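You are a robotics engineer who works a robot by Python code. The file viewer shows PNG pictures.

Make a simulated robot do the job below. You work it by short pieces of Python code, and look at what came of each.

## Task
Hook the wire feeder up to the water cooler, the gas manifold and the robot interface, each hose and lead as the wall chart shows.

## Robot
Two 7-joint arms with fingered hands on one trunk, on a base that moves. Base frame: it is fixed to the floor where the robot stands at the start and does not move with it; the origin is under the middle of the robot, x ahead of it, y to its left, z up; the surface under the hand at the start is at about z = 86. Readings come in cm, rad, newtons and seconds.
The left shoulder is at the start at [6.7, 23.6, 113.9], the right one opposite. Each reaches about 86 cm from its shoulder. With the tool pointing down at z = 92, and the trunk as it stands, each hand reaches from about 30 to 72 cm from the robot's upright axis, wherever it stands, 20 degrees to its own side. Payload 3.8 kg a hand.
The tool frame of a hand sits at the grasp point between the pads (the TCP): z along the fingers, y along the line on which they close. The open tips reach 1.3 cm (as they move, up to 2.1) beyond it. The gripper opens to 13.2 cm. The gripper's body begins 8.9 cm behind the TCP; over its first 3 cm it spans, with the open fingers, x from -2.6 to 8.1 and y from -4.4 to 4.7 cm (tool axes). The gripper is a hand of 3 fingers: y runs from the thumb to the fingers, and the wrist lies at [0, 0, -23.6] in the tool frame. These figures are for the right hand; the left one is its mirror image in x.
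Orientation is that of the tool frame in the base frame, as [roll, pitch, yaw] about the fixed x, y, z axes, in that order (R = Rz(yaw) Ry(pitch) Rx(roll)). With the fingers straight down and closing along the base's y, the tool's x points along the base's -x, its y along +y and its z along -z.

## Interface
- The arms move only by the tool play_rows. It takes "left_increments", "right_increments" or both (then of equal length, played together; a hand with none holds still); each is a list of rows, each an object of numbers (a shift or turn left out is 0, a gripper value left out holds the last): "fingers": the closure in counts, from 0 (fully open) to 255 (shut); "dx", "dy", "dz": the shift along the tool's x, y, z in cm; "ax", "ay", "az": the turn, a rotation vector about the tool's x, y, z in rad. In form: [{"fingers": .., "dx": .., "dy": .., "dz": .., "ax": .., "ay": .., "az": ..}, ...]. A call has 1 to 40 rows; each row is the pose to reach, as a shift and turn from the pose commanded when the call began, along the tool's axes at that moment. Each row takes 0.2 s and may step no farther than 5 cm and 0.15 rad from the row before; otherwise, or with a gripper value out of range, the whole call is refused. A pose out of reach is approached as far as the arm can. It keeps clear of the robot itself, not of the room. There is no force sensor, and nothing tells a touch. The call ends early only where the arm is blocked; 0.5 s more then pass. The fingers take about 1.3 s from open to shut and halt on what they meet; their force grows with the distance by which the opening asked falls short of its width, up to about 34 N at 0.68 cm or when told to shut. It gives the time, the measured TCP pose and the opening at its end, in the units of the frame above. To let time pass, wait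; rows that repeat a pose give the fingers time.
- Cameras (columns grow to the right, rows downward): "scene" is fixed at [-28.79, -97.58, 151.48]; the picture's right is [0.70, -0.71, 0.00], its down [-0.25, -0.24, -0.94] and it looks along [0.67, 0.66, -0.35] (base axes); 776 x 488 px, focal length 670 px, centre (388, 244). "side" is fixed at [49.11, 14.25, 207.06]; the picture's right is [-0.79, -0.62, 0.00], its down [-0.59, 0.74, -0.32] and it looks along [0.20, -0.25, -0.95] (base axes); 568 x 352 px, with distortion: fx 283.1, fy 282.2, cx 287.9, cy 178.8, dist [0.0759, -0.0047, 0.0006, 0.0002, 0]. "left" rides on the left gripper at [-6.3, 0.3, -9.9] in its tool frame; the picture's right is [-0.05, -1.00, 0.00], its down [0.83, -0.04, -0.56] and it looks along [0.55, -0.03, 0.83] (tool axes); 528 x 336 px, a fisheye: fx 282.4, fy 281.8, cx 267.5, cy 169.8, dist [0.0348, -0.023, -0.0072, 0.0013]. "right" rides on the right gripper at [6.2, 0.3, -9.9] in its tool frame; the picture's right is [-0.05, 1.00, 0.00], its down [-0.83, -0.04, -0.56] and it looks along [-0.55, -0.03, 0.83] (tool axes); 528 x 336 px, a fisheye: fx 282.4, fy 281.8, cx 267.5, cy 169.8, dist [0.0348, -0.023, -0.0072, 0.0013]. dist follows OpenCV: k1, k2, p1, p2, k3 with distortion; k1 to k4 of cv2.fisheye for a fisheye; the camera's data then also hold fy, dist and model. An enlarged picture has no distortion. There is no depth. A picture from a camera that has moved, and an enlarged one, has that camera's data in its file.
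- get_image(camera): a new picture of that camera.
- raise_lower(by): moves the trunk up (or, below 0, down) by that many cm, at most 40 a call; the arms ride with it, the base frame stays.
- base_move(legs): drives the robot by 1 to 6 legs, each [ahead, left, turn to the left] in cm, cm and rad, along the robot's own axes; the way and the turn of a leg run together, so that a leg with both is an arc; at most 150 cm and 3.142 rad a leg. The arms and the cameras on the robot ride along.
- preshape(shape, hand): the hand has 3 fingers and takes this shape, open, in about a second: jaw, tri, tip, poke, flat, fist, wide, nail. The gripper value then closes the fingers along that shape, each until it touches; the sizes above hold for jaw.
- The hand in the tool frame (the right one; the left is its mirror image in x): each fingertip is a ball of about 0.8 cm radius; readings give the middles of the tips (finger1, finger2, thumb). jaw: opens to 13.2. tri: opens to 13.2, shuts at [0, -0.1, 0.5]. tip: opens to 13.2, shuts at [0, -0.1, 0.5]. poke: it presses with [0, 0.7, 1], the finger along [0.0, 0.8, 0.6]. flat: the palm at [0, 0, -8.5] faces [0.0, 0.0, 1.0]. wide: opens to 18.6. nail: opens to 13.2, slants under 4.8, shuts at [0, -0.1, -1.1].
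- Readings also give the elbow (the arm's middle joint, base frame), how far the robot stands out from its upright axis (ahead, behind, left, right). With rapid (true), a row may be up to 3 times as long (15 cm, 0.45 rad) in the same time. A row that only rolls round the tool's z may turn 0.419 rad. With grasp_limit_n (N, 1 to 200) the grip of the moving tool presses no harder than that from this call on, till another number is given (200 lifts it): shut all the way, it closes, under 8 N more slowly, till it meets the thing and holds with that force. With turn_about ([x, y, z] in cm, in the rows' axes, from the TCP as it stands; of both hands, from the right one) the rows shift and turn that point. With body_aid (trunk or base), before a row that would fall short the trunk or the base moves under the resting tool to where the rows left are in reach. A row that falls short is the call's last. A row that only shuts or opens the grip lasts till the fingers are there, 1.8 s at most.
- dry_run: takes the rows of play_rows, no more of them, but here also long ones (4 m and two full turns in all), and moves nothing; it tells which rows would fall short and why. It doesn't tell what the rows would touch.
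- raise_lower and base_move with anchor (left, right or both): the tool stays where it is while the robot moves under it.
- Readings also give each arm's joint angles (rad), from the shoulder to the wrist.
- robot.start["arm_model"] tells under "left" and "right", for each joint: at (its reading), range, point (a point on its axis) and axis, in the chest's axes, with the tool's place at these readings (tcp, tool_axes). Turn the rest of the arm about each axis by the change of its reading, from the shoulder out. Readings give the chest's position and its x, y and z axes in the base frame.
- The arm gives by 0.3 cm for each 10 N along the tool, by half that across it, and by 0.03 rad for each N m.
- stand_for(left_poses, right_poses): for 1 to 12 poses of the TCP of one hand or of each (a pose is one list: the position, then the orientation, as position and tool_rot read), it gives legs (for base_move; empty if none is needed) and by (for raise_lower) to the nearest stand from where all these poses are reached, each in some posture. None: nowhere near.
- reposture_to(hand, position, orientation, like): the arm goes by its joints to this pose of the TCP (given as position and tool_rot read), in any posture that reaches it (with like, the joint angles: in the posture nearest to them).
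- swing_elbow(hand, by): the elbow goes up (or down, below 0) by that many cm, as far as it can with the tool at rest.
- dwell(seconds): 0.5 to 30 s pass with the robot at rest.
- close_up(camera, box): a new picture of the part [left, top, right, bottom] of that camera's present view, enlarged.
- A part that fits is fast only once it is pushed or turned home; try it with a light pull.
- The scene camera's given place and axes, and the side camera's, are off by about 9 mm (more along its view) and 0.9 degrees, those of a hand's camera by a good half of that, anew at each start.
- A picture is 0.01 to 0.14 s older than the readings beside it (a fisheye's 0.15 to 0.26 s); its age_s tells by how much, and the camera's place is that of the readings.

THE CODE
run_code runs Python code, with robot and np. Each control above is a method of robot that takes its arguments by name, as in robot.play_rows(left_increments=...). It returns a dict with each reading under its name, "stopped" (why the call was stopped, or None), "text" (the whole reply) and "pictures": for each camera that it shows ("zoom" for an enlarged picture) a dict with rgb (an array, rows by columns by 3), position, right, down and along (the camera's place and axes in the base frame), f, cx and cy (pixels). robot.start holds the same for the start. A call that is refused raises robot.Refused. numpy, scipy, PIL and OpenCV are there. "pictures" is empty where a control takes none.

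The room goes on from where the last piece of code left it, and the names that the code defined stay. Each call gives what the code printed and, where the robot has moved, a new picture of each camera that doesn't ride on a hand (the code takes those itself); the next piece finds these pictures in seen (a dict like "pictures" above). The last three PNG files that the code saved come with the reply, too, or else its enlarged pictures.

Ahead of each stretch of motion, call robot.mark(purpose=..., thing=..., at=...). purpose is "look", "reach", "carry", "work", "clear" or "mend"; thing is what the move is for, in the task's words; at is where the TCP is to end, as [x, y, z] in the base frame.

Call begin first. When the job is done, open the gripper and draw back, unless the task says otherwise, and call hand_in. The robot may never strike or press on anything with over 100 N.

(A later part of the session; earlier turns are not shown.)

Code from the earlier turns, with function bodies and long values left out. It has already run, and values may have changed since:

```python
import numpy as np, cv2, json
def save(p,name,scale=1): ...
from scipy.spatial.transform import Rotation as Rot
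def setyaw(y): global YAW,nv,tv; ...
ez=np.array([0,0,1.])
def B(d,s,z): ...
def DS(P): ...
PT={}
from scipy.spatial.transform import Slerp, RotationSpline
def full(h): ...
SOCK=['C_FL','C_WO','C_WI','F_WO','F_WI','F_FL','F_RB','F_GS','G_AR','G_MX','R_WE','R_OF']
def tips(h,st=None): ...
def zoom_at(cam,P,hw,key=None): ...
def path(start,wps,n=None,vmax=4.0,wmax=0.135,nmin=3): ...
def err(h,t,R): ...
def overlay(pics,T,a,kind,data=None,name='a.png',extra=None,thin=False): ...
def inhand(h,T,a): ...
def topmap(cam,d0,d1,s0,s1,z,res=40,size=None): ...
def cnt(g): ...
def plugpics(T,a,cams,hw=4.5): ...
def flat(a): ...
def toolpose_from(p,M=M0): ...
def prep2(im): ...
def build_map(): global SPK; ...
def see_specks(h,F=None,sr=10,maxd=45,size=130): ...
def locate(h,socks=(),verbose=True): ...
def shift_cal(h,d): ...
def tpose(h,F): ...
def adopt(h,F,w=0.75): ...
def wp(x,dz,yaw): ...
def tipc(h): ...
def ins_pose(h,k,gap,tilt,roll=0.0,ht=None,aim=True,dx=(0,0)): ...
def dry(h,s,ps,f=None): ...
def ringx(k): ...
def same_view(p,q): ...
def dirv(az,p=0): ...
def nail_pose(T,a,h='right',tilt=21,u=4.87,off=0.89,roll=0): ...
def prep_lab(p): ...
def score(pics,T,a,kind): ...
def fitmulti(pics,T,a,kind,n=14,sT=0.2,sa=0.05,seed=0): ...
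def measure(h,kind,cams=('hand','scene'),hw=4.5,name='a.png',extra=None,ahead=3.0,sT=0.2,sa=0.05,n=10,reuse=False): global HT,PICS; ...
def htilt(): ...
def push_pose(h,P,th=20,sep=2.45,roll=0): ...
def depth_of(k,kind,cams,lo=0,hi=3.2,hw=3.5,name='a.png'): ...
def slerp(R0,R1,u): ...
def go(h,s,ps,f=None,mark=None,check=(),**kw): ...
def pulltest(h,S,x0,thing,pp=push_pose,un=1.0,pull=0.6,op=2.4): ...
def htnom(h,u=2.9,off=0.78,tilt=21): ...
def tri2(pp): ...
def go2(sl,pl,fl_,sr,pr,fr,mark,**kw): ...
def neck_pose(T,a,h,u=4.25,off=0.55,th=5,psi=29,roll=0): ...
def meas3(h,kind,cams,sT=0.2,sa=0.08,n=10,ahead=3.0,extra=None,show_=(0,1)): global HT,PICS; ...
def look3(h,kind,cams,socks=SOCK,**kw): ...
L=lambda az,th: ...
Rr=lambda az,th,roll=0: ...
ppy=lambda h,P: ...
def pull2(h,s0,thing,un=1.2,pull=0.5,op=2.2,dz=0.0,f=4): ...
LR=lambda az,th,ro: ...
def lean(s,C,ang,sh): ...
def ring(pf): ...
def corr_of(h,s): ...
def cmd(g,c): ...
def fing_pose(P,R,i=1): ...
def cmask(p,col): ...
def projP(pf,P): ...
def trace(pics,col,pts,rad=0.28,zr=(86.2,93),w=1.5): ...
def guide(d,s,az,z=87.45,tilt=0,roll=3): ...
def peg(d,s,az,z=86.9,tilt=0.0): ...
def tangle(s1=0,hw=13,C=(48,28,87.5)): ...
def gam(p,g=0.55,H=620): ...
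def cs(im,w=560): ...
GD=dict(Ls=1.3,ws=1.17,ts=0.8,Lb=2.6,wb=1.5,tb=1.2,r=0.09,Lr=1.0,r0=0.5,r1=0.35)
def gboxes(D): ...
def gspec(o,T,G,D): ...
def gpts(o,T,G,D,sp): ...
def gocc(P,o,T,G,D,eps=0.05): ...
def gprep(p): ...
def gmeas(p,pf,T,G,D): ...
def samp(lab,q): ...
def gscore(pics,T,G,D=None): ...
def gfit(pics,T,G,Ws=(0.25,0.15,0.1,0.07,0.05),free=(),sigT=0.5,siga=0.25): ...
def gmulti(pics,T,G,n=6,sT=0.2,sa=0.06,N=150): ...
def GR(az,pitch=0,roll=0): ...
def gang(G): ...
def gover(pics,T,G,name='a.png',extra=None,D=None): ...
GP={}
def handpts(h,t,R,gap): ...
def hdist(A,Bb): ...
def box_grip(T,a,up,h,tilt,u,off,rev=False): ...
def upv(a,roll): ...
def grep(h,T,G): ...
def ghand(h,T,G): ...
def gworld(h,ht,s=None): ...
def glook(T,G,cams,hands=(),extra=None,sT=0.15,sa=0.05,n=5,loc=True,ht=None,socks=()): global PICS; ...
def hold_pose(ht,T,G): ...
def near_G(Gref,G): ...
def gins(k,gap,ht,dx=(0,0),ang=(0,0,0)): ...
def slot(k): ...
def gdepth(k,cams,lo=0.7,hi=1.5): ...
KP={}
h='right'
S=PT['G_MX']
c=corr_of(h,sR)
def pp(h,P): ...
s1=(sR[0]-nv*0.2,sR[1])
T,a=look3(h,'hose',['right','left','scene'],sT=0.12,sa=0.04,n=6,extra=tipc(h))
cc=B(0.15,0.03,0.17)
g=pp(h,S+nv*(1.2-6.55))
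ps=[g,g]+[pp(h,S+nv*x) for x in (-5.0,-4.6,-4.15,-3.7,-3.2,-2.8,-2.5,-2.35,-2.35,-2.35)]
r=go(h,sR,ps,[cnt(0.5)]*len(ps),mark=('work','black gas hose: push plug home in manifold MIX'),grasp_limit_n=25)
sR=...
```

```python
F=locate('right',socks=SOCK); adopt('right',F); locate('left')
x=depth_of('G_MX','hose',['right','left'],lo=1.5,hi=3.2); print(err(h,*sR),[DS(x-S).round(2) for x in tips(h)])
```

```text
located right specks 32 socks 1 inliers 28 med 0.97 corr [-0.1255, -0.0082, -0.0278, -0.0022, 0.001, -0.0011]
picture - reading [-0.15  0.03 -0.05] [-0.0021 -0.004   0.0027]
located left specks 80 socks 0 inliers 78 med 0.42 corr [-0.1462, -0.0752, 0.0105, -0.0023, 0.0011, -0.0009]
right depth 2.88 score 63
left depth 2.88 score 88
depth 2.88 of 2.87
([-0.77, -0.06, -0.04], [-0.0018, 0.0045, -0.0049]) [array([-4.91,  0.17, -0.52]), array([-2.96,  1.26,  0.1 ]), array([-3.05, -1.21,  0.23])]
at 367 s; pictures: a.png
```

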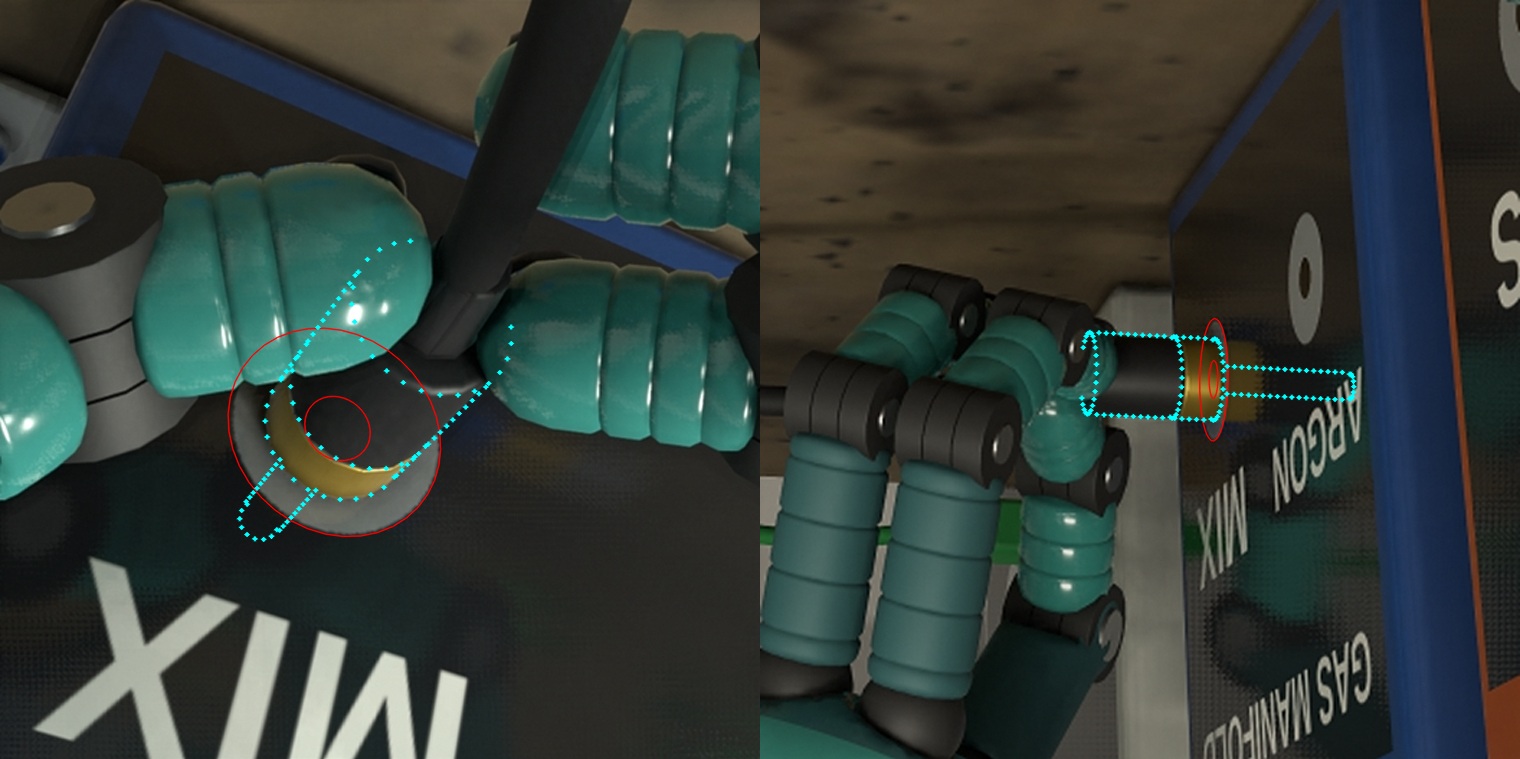

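```python
pulltest(h,S,-2.35,'black gas hose in manifold MIX',pp=pp,un=0.85,pull=0.6,op=2.6)
sR=pp(h,S+nv*(-2.35-0.85-0.6))
```

```text
t=368.6 right stopped: None DS [ 64.09 -23.34  89.93] gap 0.29 q [ 2.16  1.27 -2.04  1.9  -1.67  0.88  2.17] elbow [ 37. -43. 126.] tips [[1.2, 0.91, -1.05], [-1.14, 0.78, -1.1], [0.02, -1.04, -1.25]]
([0.31, 0.16, 0.01], [0.0005, -0.0011, -0.0002])
t=369.8 right stopped: None DS [ 63.94 -23.34  89.97] gap 2.52 q [ 2.16  1.28 -2.04  1.9  -1.67  0.88  2.17] elbow [ 37. -42. 126.] tips [[1.18, 2.22, -1.08], [-1.25, 2.09, -0.99], [-0.01, -2.2, -1.17]]
([0.16, 0.16, 0.05], [0.0008, 0.0002, 0.0041])
at 370 s; pictures: scene, side
```

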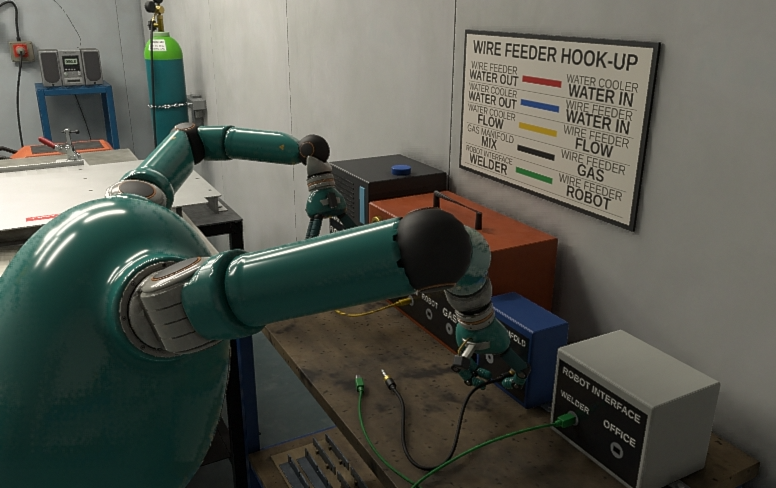

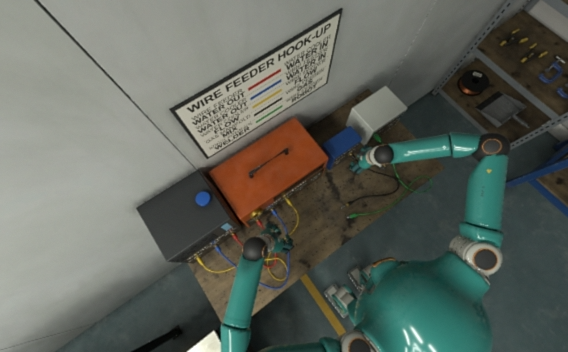

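```python
F=locate('right',socks=SOCK); adopt('right',F); locate('left')
x=depth_of('G_MX','hose',['right','left'],lo=1.5,hi=3.2); print(err(h,*sR),[DS(x-S).round(2) for x in tips(h)])
```

```text
located right specks 25 socks 2 inliers 25 med 0.79 corr [-0.1186, 0.1555, -0.0252, -0.0016, -0.0007, -0.0001]
picture - reading [-0.11 -0.12 -0.04] [-0.0019 -0.0001 -0.0015]
located left specks 80 socks 0 inliers 77 med 0.40 corr [-0.0976, 0.0358, 0.0068, -0.0011, 0.0011, 0.0004]
right depth 3.00 score 99
left depth 2.92 score 114
depth 3.00 of 2.87
([0.08, 0.07, 0.02], [0.0008, 0.0002, 0.0041]) [array([-6.05,  1.18, -0.76]), array([-3.98,  2.26, -0.1 ]), array([-3.06, -2.08,  0.41])]
at 370 s; pictures: a.png
```

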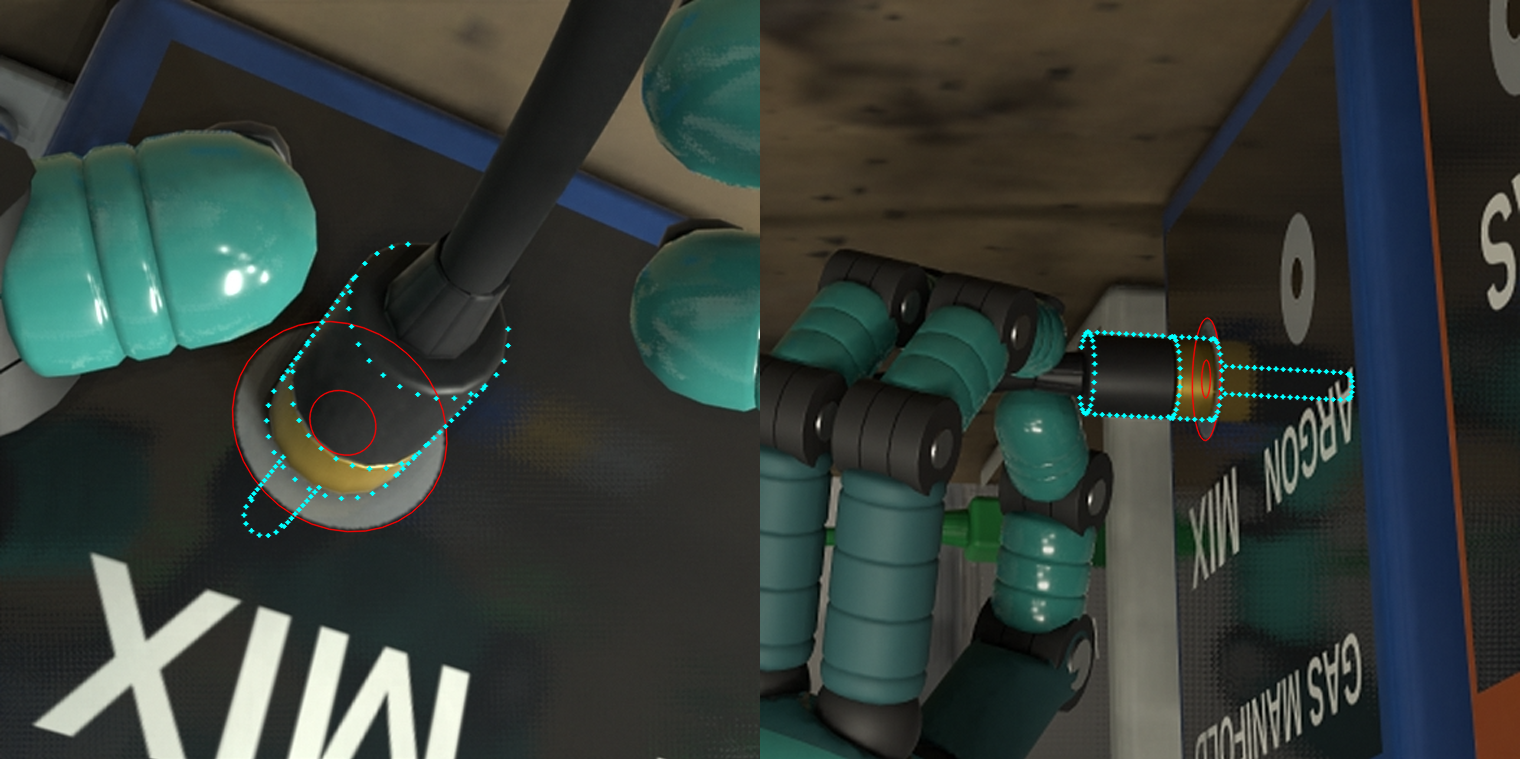

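```python
save(topmap('scene',68,34,10,-48,86.6,res=24),'a.png')
save(topmap('left',60,40,4,-24,86.7,res=44),'b.png')
save(topmap('side',68,34,10,-48,86.6,res=24),'c.png')
print(GP,KP)
```

```text
{'g2': (array([ 41.62074802, -10.09657063,  86.71599673]), array([[-0.17360447, -0.01769004,  0.98465656],
       [ 0.98481468, -0.00186167,  0.1735989 ],
       [-0.00123786,  0.99984179,  0.0177446 ]])), 'g1': (array([ 42.53057911, -16.51565979,  86.78783087]), array([[ 0.31999552, -0.05295795,  0.9459378 ],
       [ 0.9473897 ,  0.01002589, -0.31992537],
       [ 0.00745873,  0.99854641,  0.05338006]]))} {'k1': (array([ 45.26987922, -17.05722814,  87.72531646]), array([-0.19519926,  0.96360879,  0.18263444])), 'k2': (array([ 53.83130373, -16.61330577,  86.78899523]), array([0.05064934, 0.99867235, 0.00939081]))}
at 370 s; pictures: a.png, b.png, c.png
```

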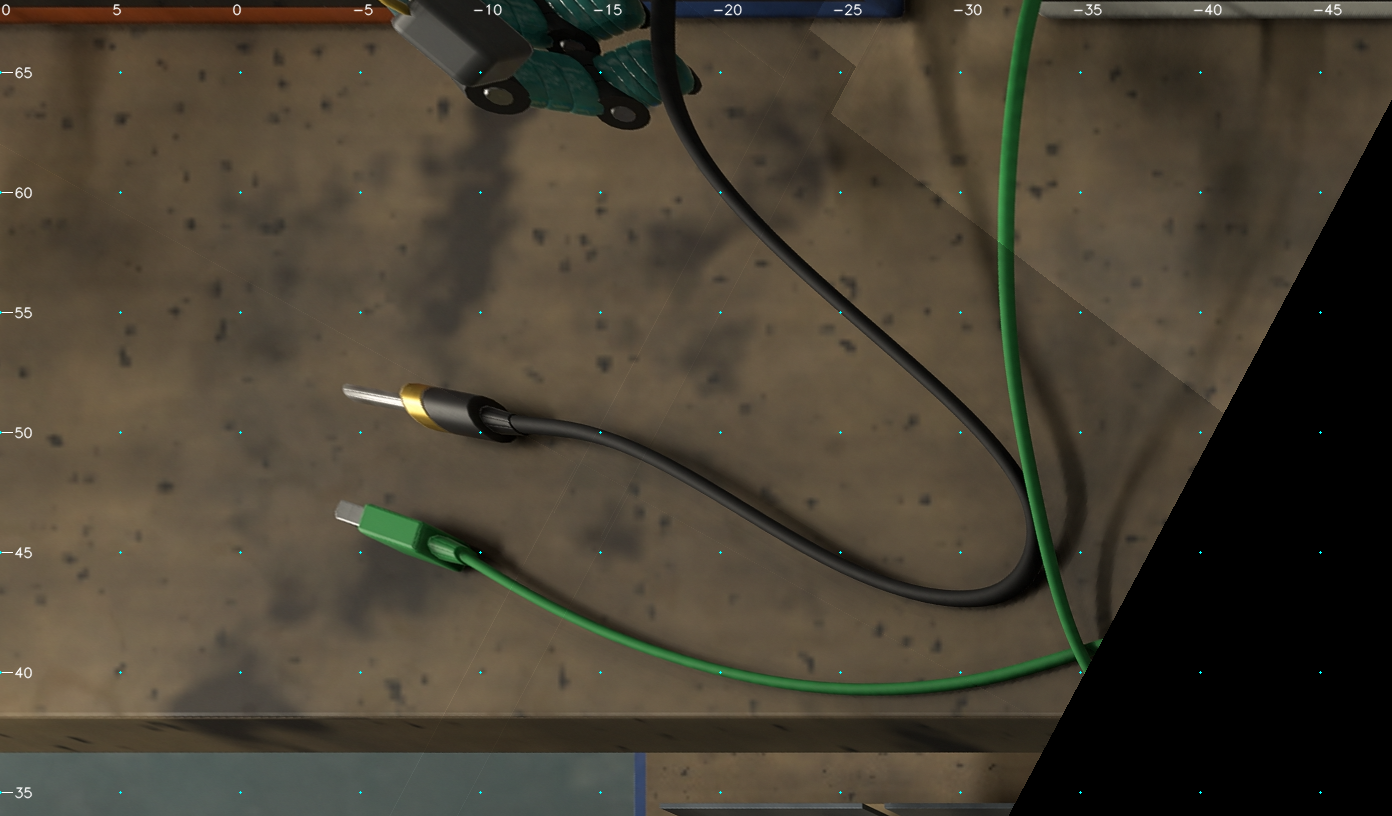

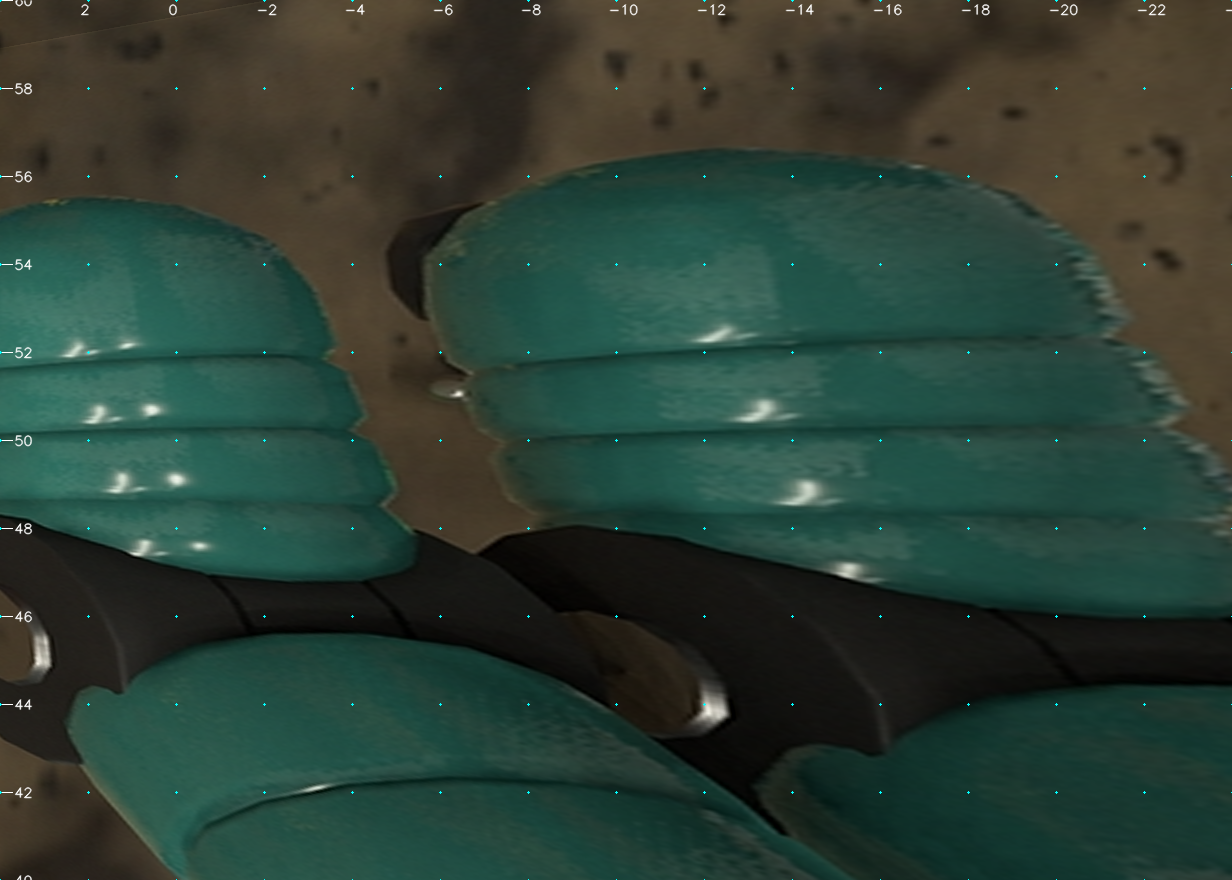

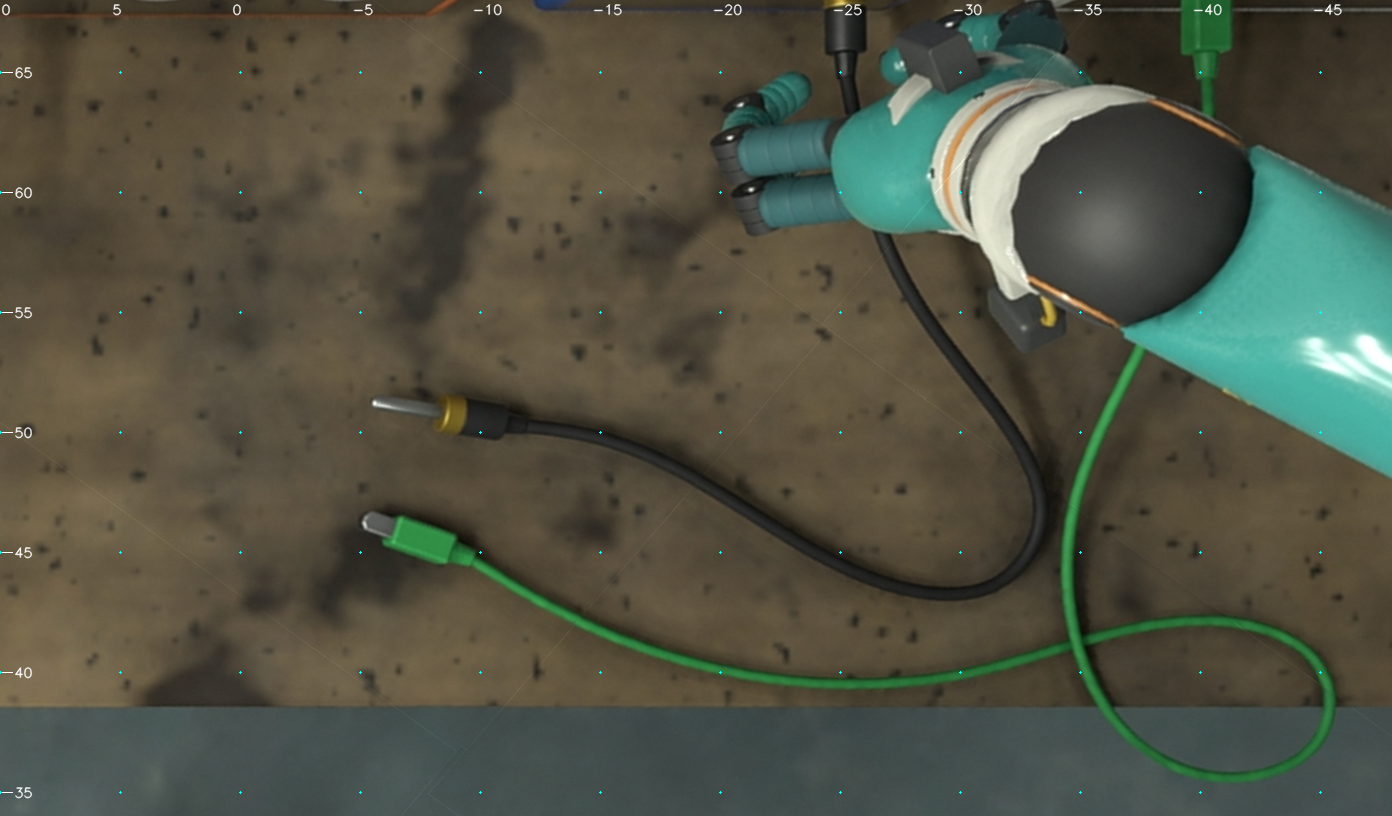

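```python
T=B(51.3,-5.7,87.9); a=dirv(80)*np.cos(0.22)+ez*np.sin(0.22)
pics=[zoom_at(c,T-a*3,5) for c in ('scene','side')]
T,a=fitmulti(pics,T,a,'hose',8,0.25,0.08); print(DS(T).round(2),np.degrees(np.arctan2(a@tv,a@nv)).round(1),np.degrees(np.arcsin(a[2])).round(1))
overlay(pics,T,a,'hose',name='b.png'); KP['k1']=(T,a)
print(gang(GP['g1'][1]))
```

```text
scores [271, 270, 260, 252, 242, 235] spread [0.0, 0.02, 0.13, 0.13, 0.39, 0.37]
[51.29 -5.41 87.13] 80.5 3.9
[87.5  0.4 86.9]
at 370 s; pictures: b.png
```

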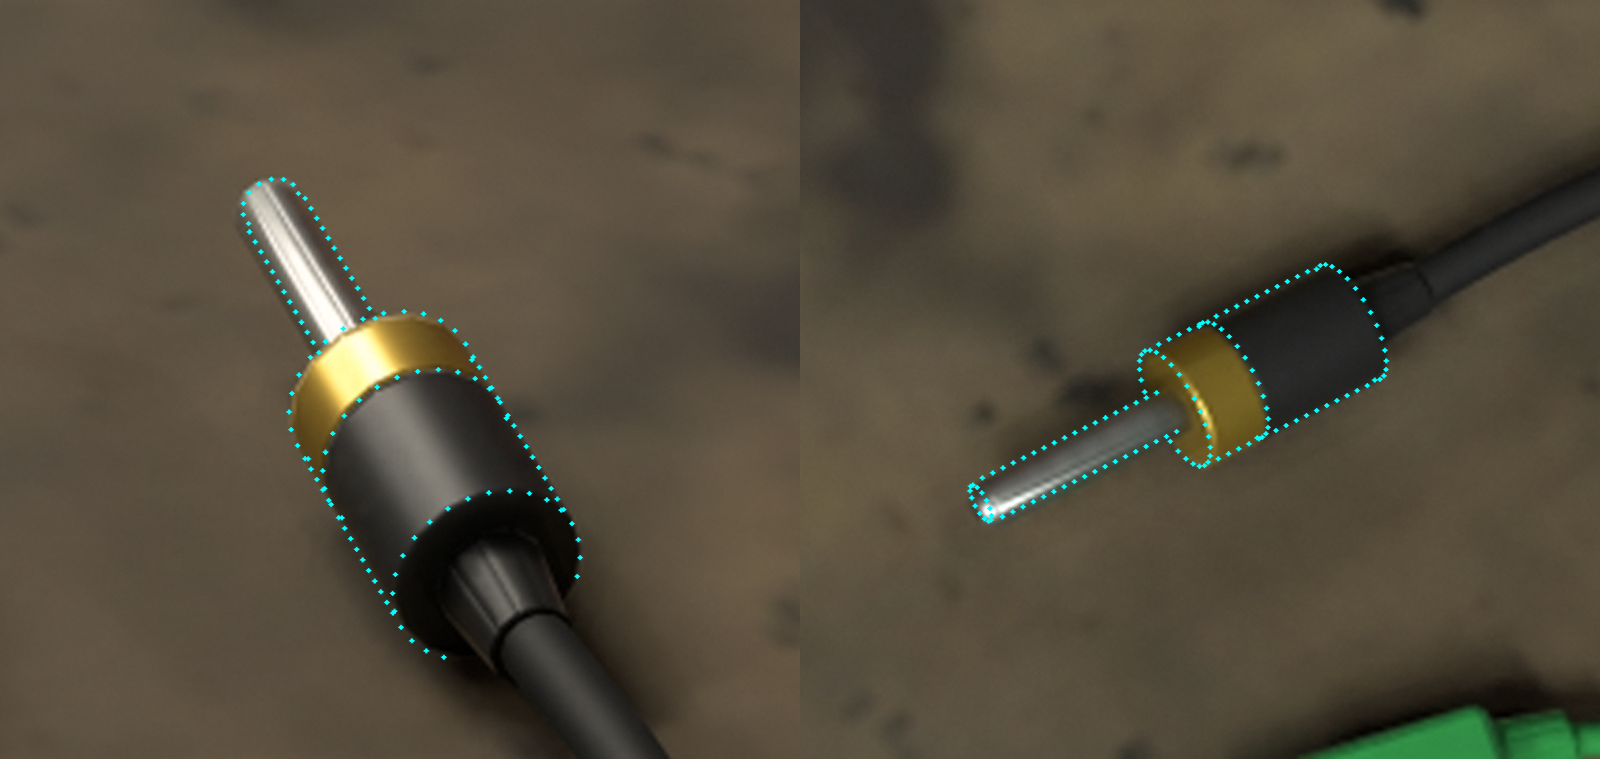

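```python
Tk,ak=KP['k1']
Tg,Gg=glook(B(46.3,-5.2,86.75),GR(73,0,87),['scene','side'],sT=0.2,sa=0.08,loc=False)
print(DS(Tg).round(2),gang(Gg)); GP['g1']=(Tg,Gg); print(GD)
def gdist(pts,T,G):
    P,r=pts; L=(P-T)@G; out=[]
    for (u0,u1,w,t) in ((0,1.3,1.18,0.8),(1.3,3.88,1.45,1.26),(3.88,4.88,0.8,0.8)):
        c=np.array([-(u0+u1)/2,0,0]); hf=np.array([(u1-u0)/2,w/2,t/2]); d=np.linalg.norm(np.maximum(np.abs(L-c)-hf,0),axis=1)-r; out.append((round(d.min(),2),int(d.argmin())))
    return out
af=flat(ak); Tn=Tk.copy(); Tn[2]=86.8
for gap in (2.0,2.2,2.4,2.6):
  for sh in (0,0.25):
    t,R=nail_pose(Tn,af,'right',8.5,4.97,0.3); t=t-R[:,1]*sh
    print(gap,sh,gdist(handpts('right',t,R,gap),Tg,Gg))
```

```text
scores [222, 222, 222, 222, 221] spread [0.0, 0.0, 0.01, 0.01, 0.02]
[46.31 -5.06 86.78] [71.   0.7 90.6]
{'Ls': 1.3, 'ws': 1.18, 'ts': 0.8, 'Lb': 2.58, 'wb': 1.45, 'tb': 1.26, 'r': 0.12, 'Lr': 1.0, 'r0': 0.48, 'r1': 0.36}
2.0 0 [(np.float64(1.23), 27), (np.float64(-0.09), 27), (np.float64(0.46), 27)]
2.0 0.25 [(np.float64(1.32), 27), (np.float64(0.13), 27), (np.float64(0.66), 27)]
2.2 0 [(np.float64(1.21), 27), (np.float64(-0.18), 27), (np.float64(0.38), 27)]
2.2 0.25 [(np.float64(1.29), 27), (np.float64(0.04), 27), (np.float64(0.58), 27)]
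2.4 0 [(np.float64(1.18), 27), (np.float64(-0.26), 27), (np.float64(0.31), 27)]
2.4 0.25 [(np.float64(1.25), 27), (np.float64(-0.05), 27), (np.float64(0.49), 27)]
2.6 0 [(np.float64(1.16), 27), (np.float64(-0.34), 27), (np.float64(0.24), 27)]
2.6 0.25 [(np.float64(1.22), 27), (np.float64(-0.13), 27), (np.float64(0.42), 27)]
at 370 s; pictures: a.png
```

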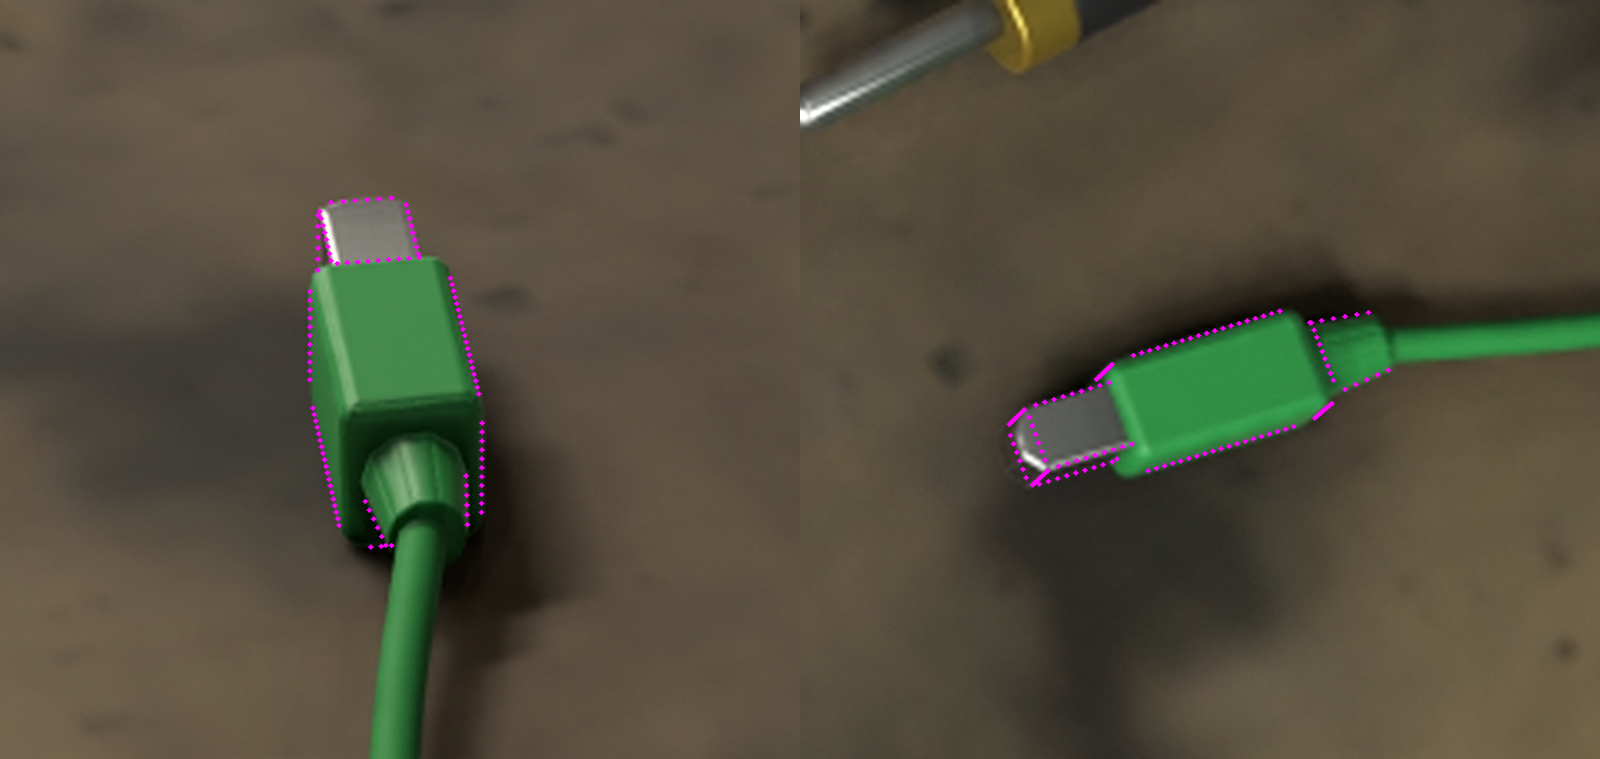

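```python
h='right'
gk=nail_pose(Tn,af,h,8.5,4.97,0.3)
hov=(gk[0]+ez*2.2-gk[1][:,1]*0.15,gk[1])
w1=(sR[0]+ez*3.2-nv*1.2,sR[1])
mid=Slerp([0,1],Rot.from_matrix([sR[1],gk[1]]))(0.55).as_matrix()
w2=(B(55.5,-16,93.5),mid)
ps=path(sR,[w1,w2,hov],vmax=3.5); ps+=[hov]
print(len(ps),DS(gk[0]).round(2))
r=go(h,sR,ps,[cnt(2.6)]*3+[cnt(2.4)]*(len(ps)-3),mark=('reach','black gas hose: its second plug',gk[0]),check=[gk])
if r: sR=hov
```

```text
12 [ 50.41 -10.13  85.98]
t=372.4 right stopped: None DS [ 50.31 -10.    88.1 ] gap 2.51 q [ 2.15  1.11 -1.93  2.11 -1.42  0.91  1.49] elbow [ 41. -39. 126.] tips [[1.18, 2.07, -1.05], [-1.13, 2.02, -1.09], [0.03, -2.03, -1.17]]
([-0.25, 0.16, -0.08], [-0.0013, -0.0054, 0.0026])
at 372 s; pictures: scene, side
```

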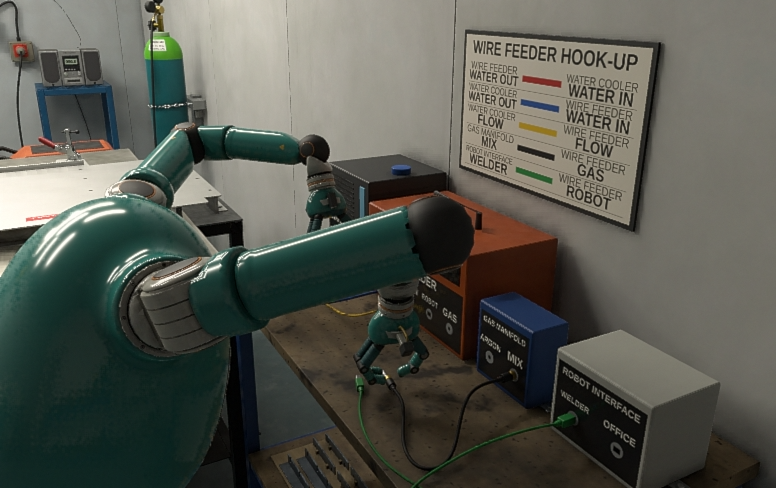

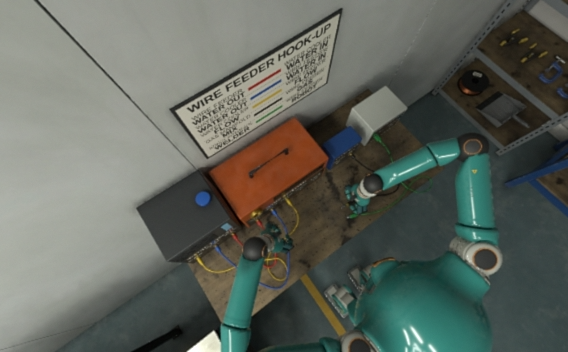

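```python
F=locate(h,socks=SOCK,verbose=False); adopt(h,F)
HT=inhand(h,Tk,ak); T,a=look3(h,'hose',['right','scene'],sT=0.12,sa=0.04,n=6,extra=tipc(h))
print(DS(T).round(2),err(h,*sR)); save(full('right'),'b.png',2.4)
```

```text
picture - reading [ 0.1  -0.11  0.03] [ 0.0011 -0.0009 -0.0005]
picture - reading [ 0.03 -0.03  0.01] [ 0.001  -0.001  -0.0005]
scores [230, 230, 229, 223, 223, 222] spread [0.0, 0.0, 0.0, 0.19, 0.2, 0.21]
tip [51.27 -5.35 87.11] az 80.8 pitch 3.9 | in hand [-4.63 -0.08  1.72] tilt 4.6 yaw 0.1
   finger u 6.01 lateral 2.15 above 2.29   finger u 3.71 lateral 2.10 above 2.52   finger u 4.88 lateral -1.95 above 2.50
[51.27 -5.35 87.11] ([-0.15, 0.06, -0.05], [-0.0013, -0.0054, 0.0026])
at 372 s; pictures: a.png, b.png
```

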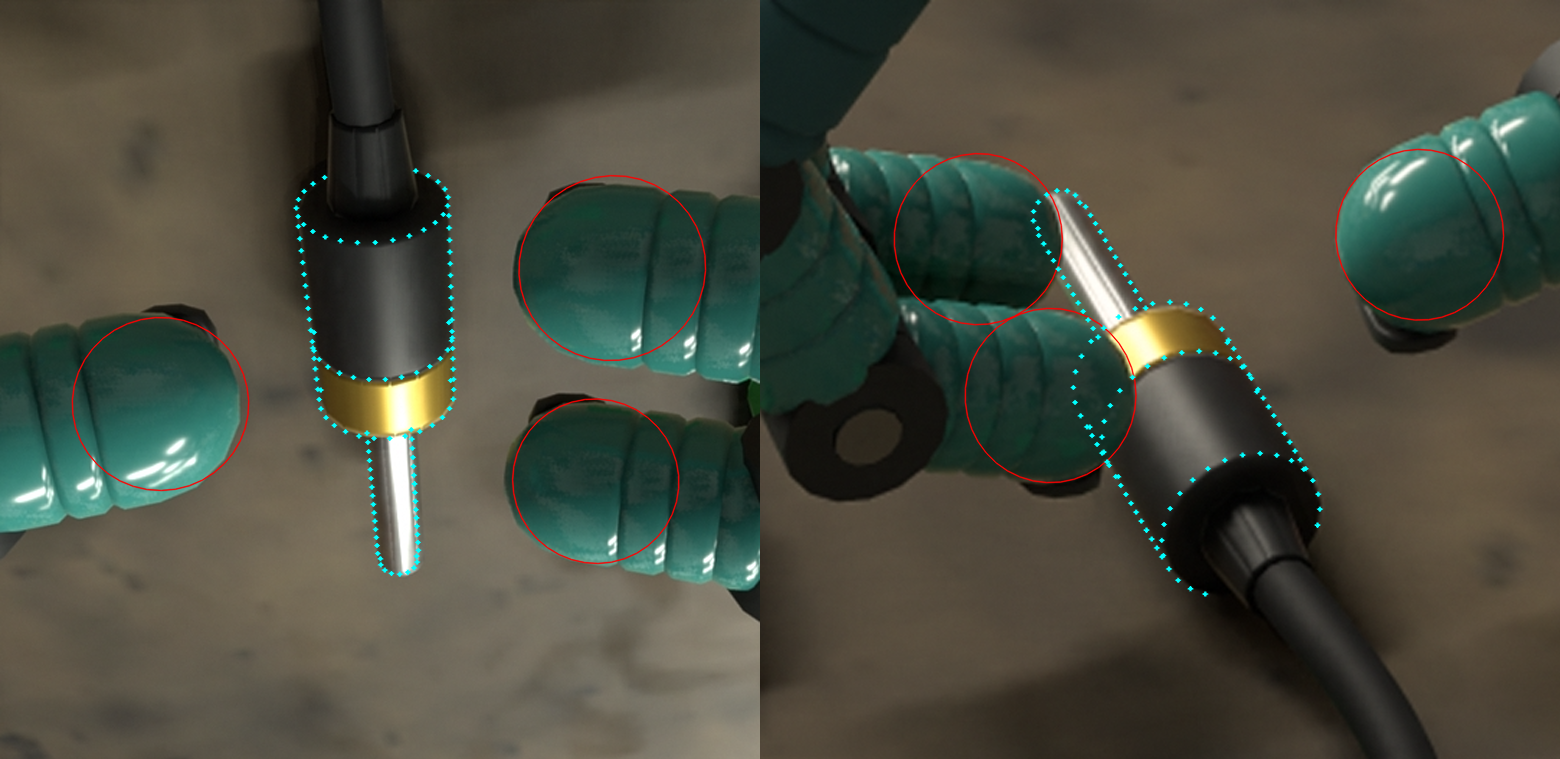

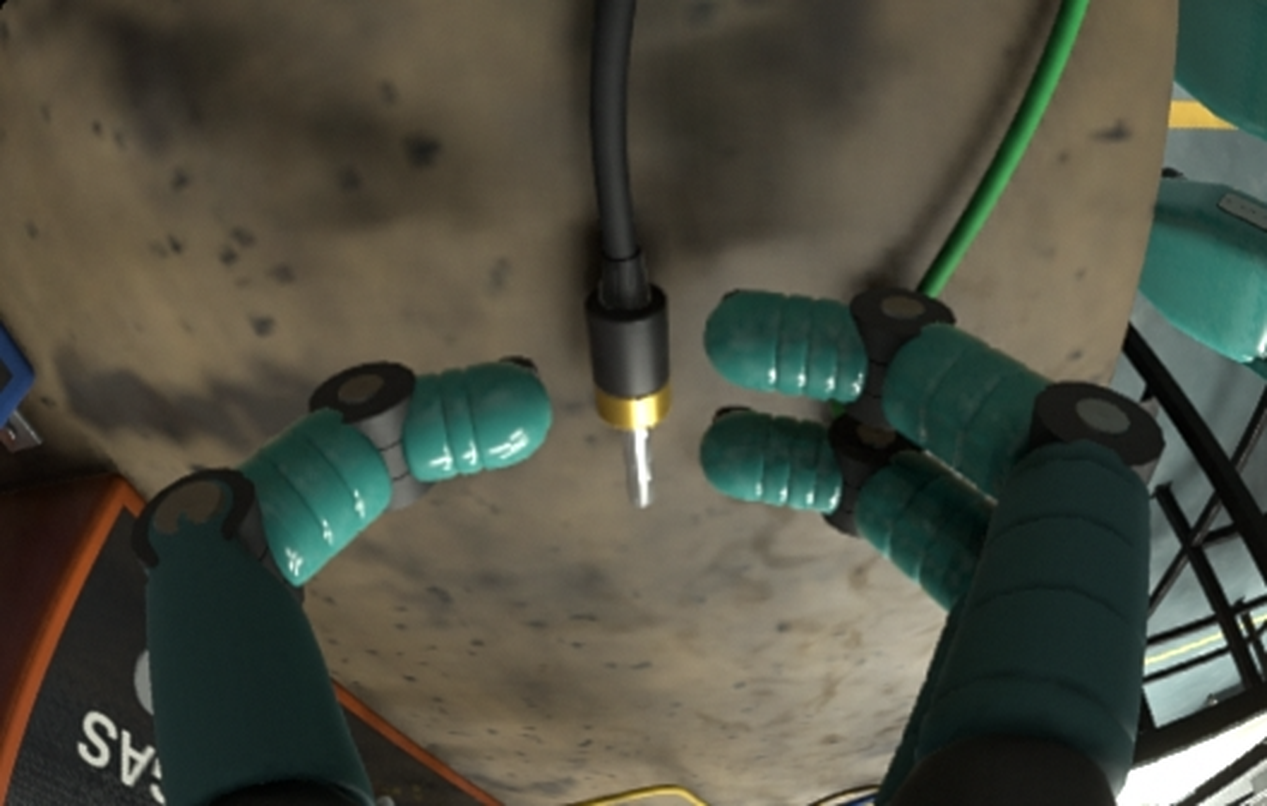

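```python
Tk,ak=T,a; af=flat(ak); Tn=Tk.copy(); Tn[2]=86.82
c=corr_of(h,sR); c=(c[0]*0.8,c[1])
gk=cmd(nail_pose(Tn,af,h,8.5,4.97,0.3),c); y=gk[1][:,1]
ps=[(gk[0]+ez*dz-y*sh,gk[1]) for dz,sh in ((1.7,0.15),(1.1,0.25),(0.6,0.45),(0.2,0.62),(0,0.68),(0,0.68),(0,0.68))]
r=go(h,sR,ps,[None]*6+[255],mark=('reach','black gas hose: grip its second plug'),grasp_limit_n=9)
if r: sR=ps[-1]
```

```text
t=374.8 right stopped: None DS [ 51.23 -10.25  85.97] gap 0.98 q [ 2.1   1.08 -1.94  2.06 -1.44  0.89  1.47] elbow [ 41. -38. 125.] tips [[1.25, 1.06, -1.12], [-1.14, 1.18, -1.13], [-0.03, -1.65, -1.24]]
([0.01, -0.01, -0.07], [-0.0028, -0.0005, 0.0005])
at 375 s; pictures: scene, side
```

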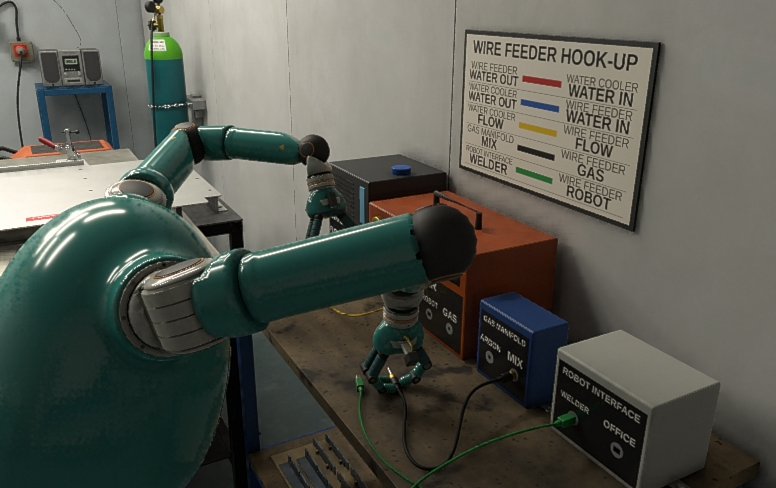

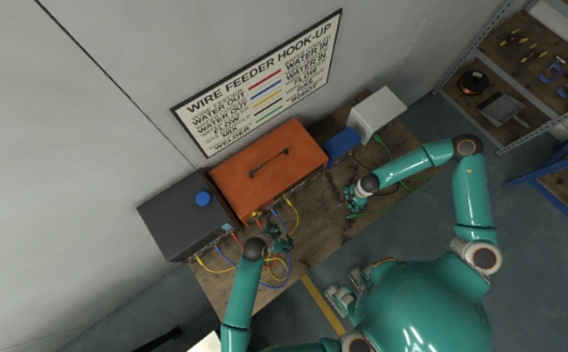

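```python
F=locate(h,socks=SOCK,verbose=False); adopt(h,F)
HT=inhand(h,Tk-y*0.68,ak); T,a=look3(h,'hose',['right','scene'],sT=0.15,sa=0.05,n=8,extra=tipc(h))
print(DS(T).round(2),err(h,*sR)); save(full('right'),'b.png',2.4)
```

```text
picture - reading [-0.17 -0.05  0.11] [0.     0.001  0.0009]
picture - reading [-0.04 -0.01  0.02] [0.    0.001 0.001]
scores [177, 154, 139, 138, 137, 136] spread [0.0, 0.12, 0.25, 0.22, 0.26, 0.31]
tip [52.59 -5.54 87.37] az 74.6 pitch 7.6 | in hand [-5.07 -0.72 -0.58] tilt 0.7 yaw -5.9
   finger u 6.48 lateral 1.12 above 0.47   finger u 4.11 lateral 1.48 above 0.51   finger u 4.93 lateral -1.43 above 0.61
[52.59 -5.54 87.37] ([-0.15, -0.06, 0.03], [-0.0028, -0.0005, 0.0005])
at 375 s; pictures: a.png, b.png
```

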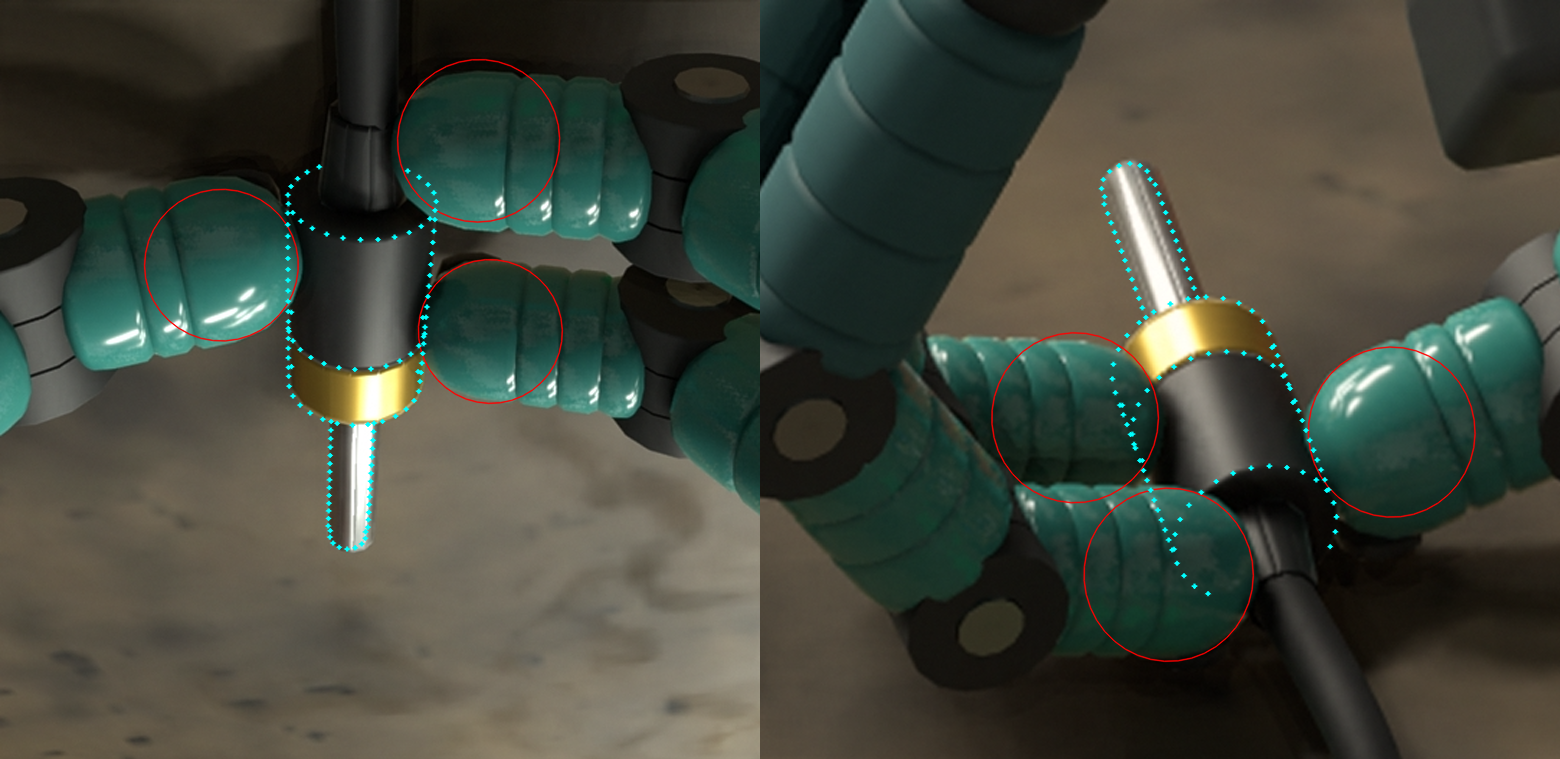

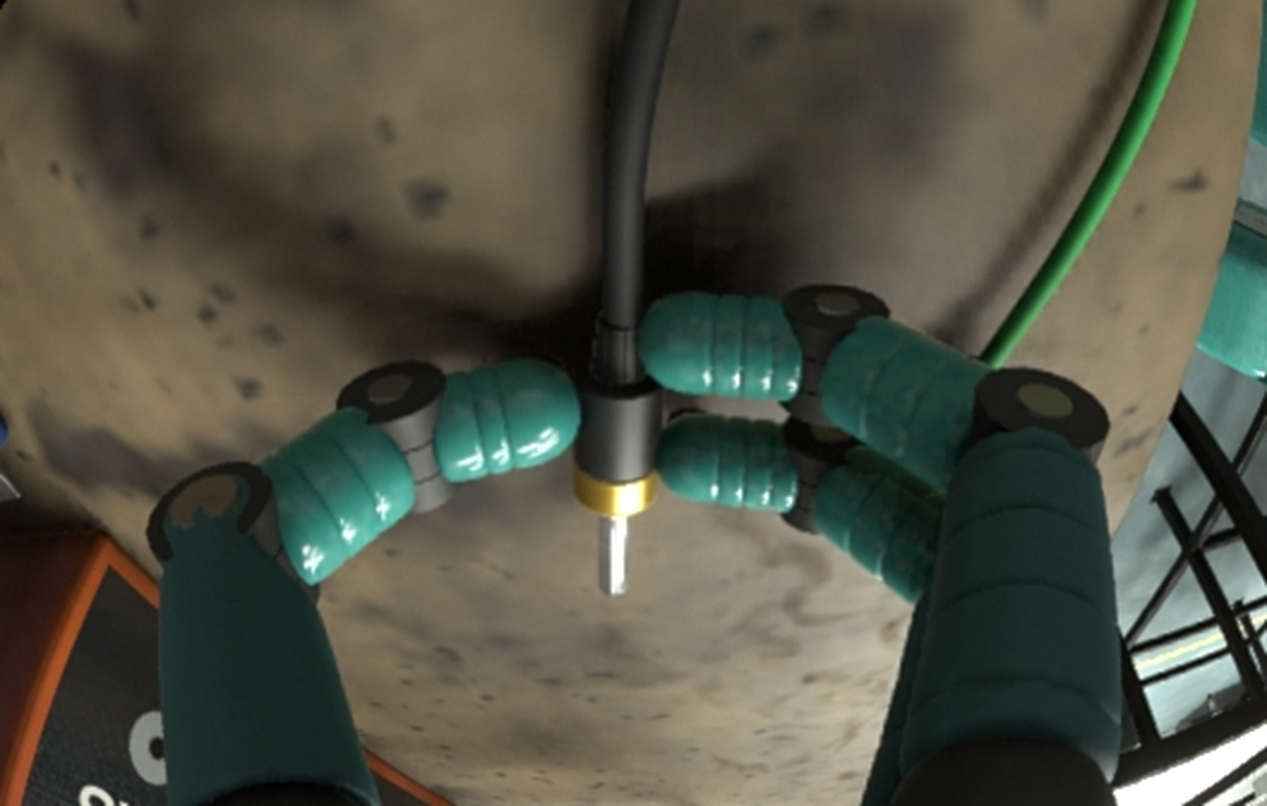

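```python
def tip_pose(Tt,az,tilt=None):
    t0,R0=ins_pose(h,'F_GS',0,htilt() if tilt is None else tilt,0,aim=False); R=Rot.from_rotvec(ez*np.radians(az)).as_matrix()@R0
    return Tt-R@HT[0],R
w0=(sR[0]+ez*1.2+nv*0.4,sR[1])
w1=tip_pose(B(55.5,-5,90.3),62,0.07); w2=tip_pose(B(60.8,-3.6,91.3),32,0.04)
g=ins_pose(h,'F_GS',1.5,max(htilt(),0.02),0); g=(g[0]+B(0.15,0,0.1),g[1])
ps=path(sR,[w0,w1,w2,g],vmax=2.5,wmax=0.11); ps+=[g]
print(len(ps),[round(float((handpts(h,*p,1.0)[0]@nv+handpts(h,*p,1.0)[1]).max()),1) for p in ps])
r=go(h,sR,ps,mark=('carry','black gas hose: plug to the feeder GAS socket'),check=[(g[0]+nv*2.8,g[1]),push_pose(h,PT['F_GS']-nv*2.3)])
if r: sR=g
```

```text
18 [57.4, 57.7, 58.0, 58.4, 58.8, 59.2, 59.6, 60.0, 60.3, 60.7, 61.3, 62.2, 63.1, 63.9, 64.5, 64.9, 65.0, 65.0]
t=378.7 right stopped: None DS [60.8  -3.08 90.39] gap 0.8 q [ 2.28  0.7  -1.98  1.54 -1.1   1.08  2.55] elbow [ 45. -25. 126.] tips [[1.25, 1.06, -1.12], [-1.23, 1.05, -1.09], [0.01, -1.51, -1.15]]
([-0.08, 0.08, 0.01], [-0.0062, -0.0037, 0.0073])
at 379 s; pictures: scene, side
```

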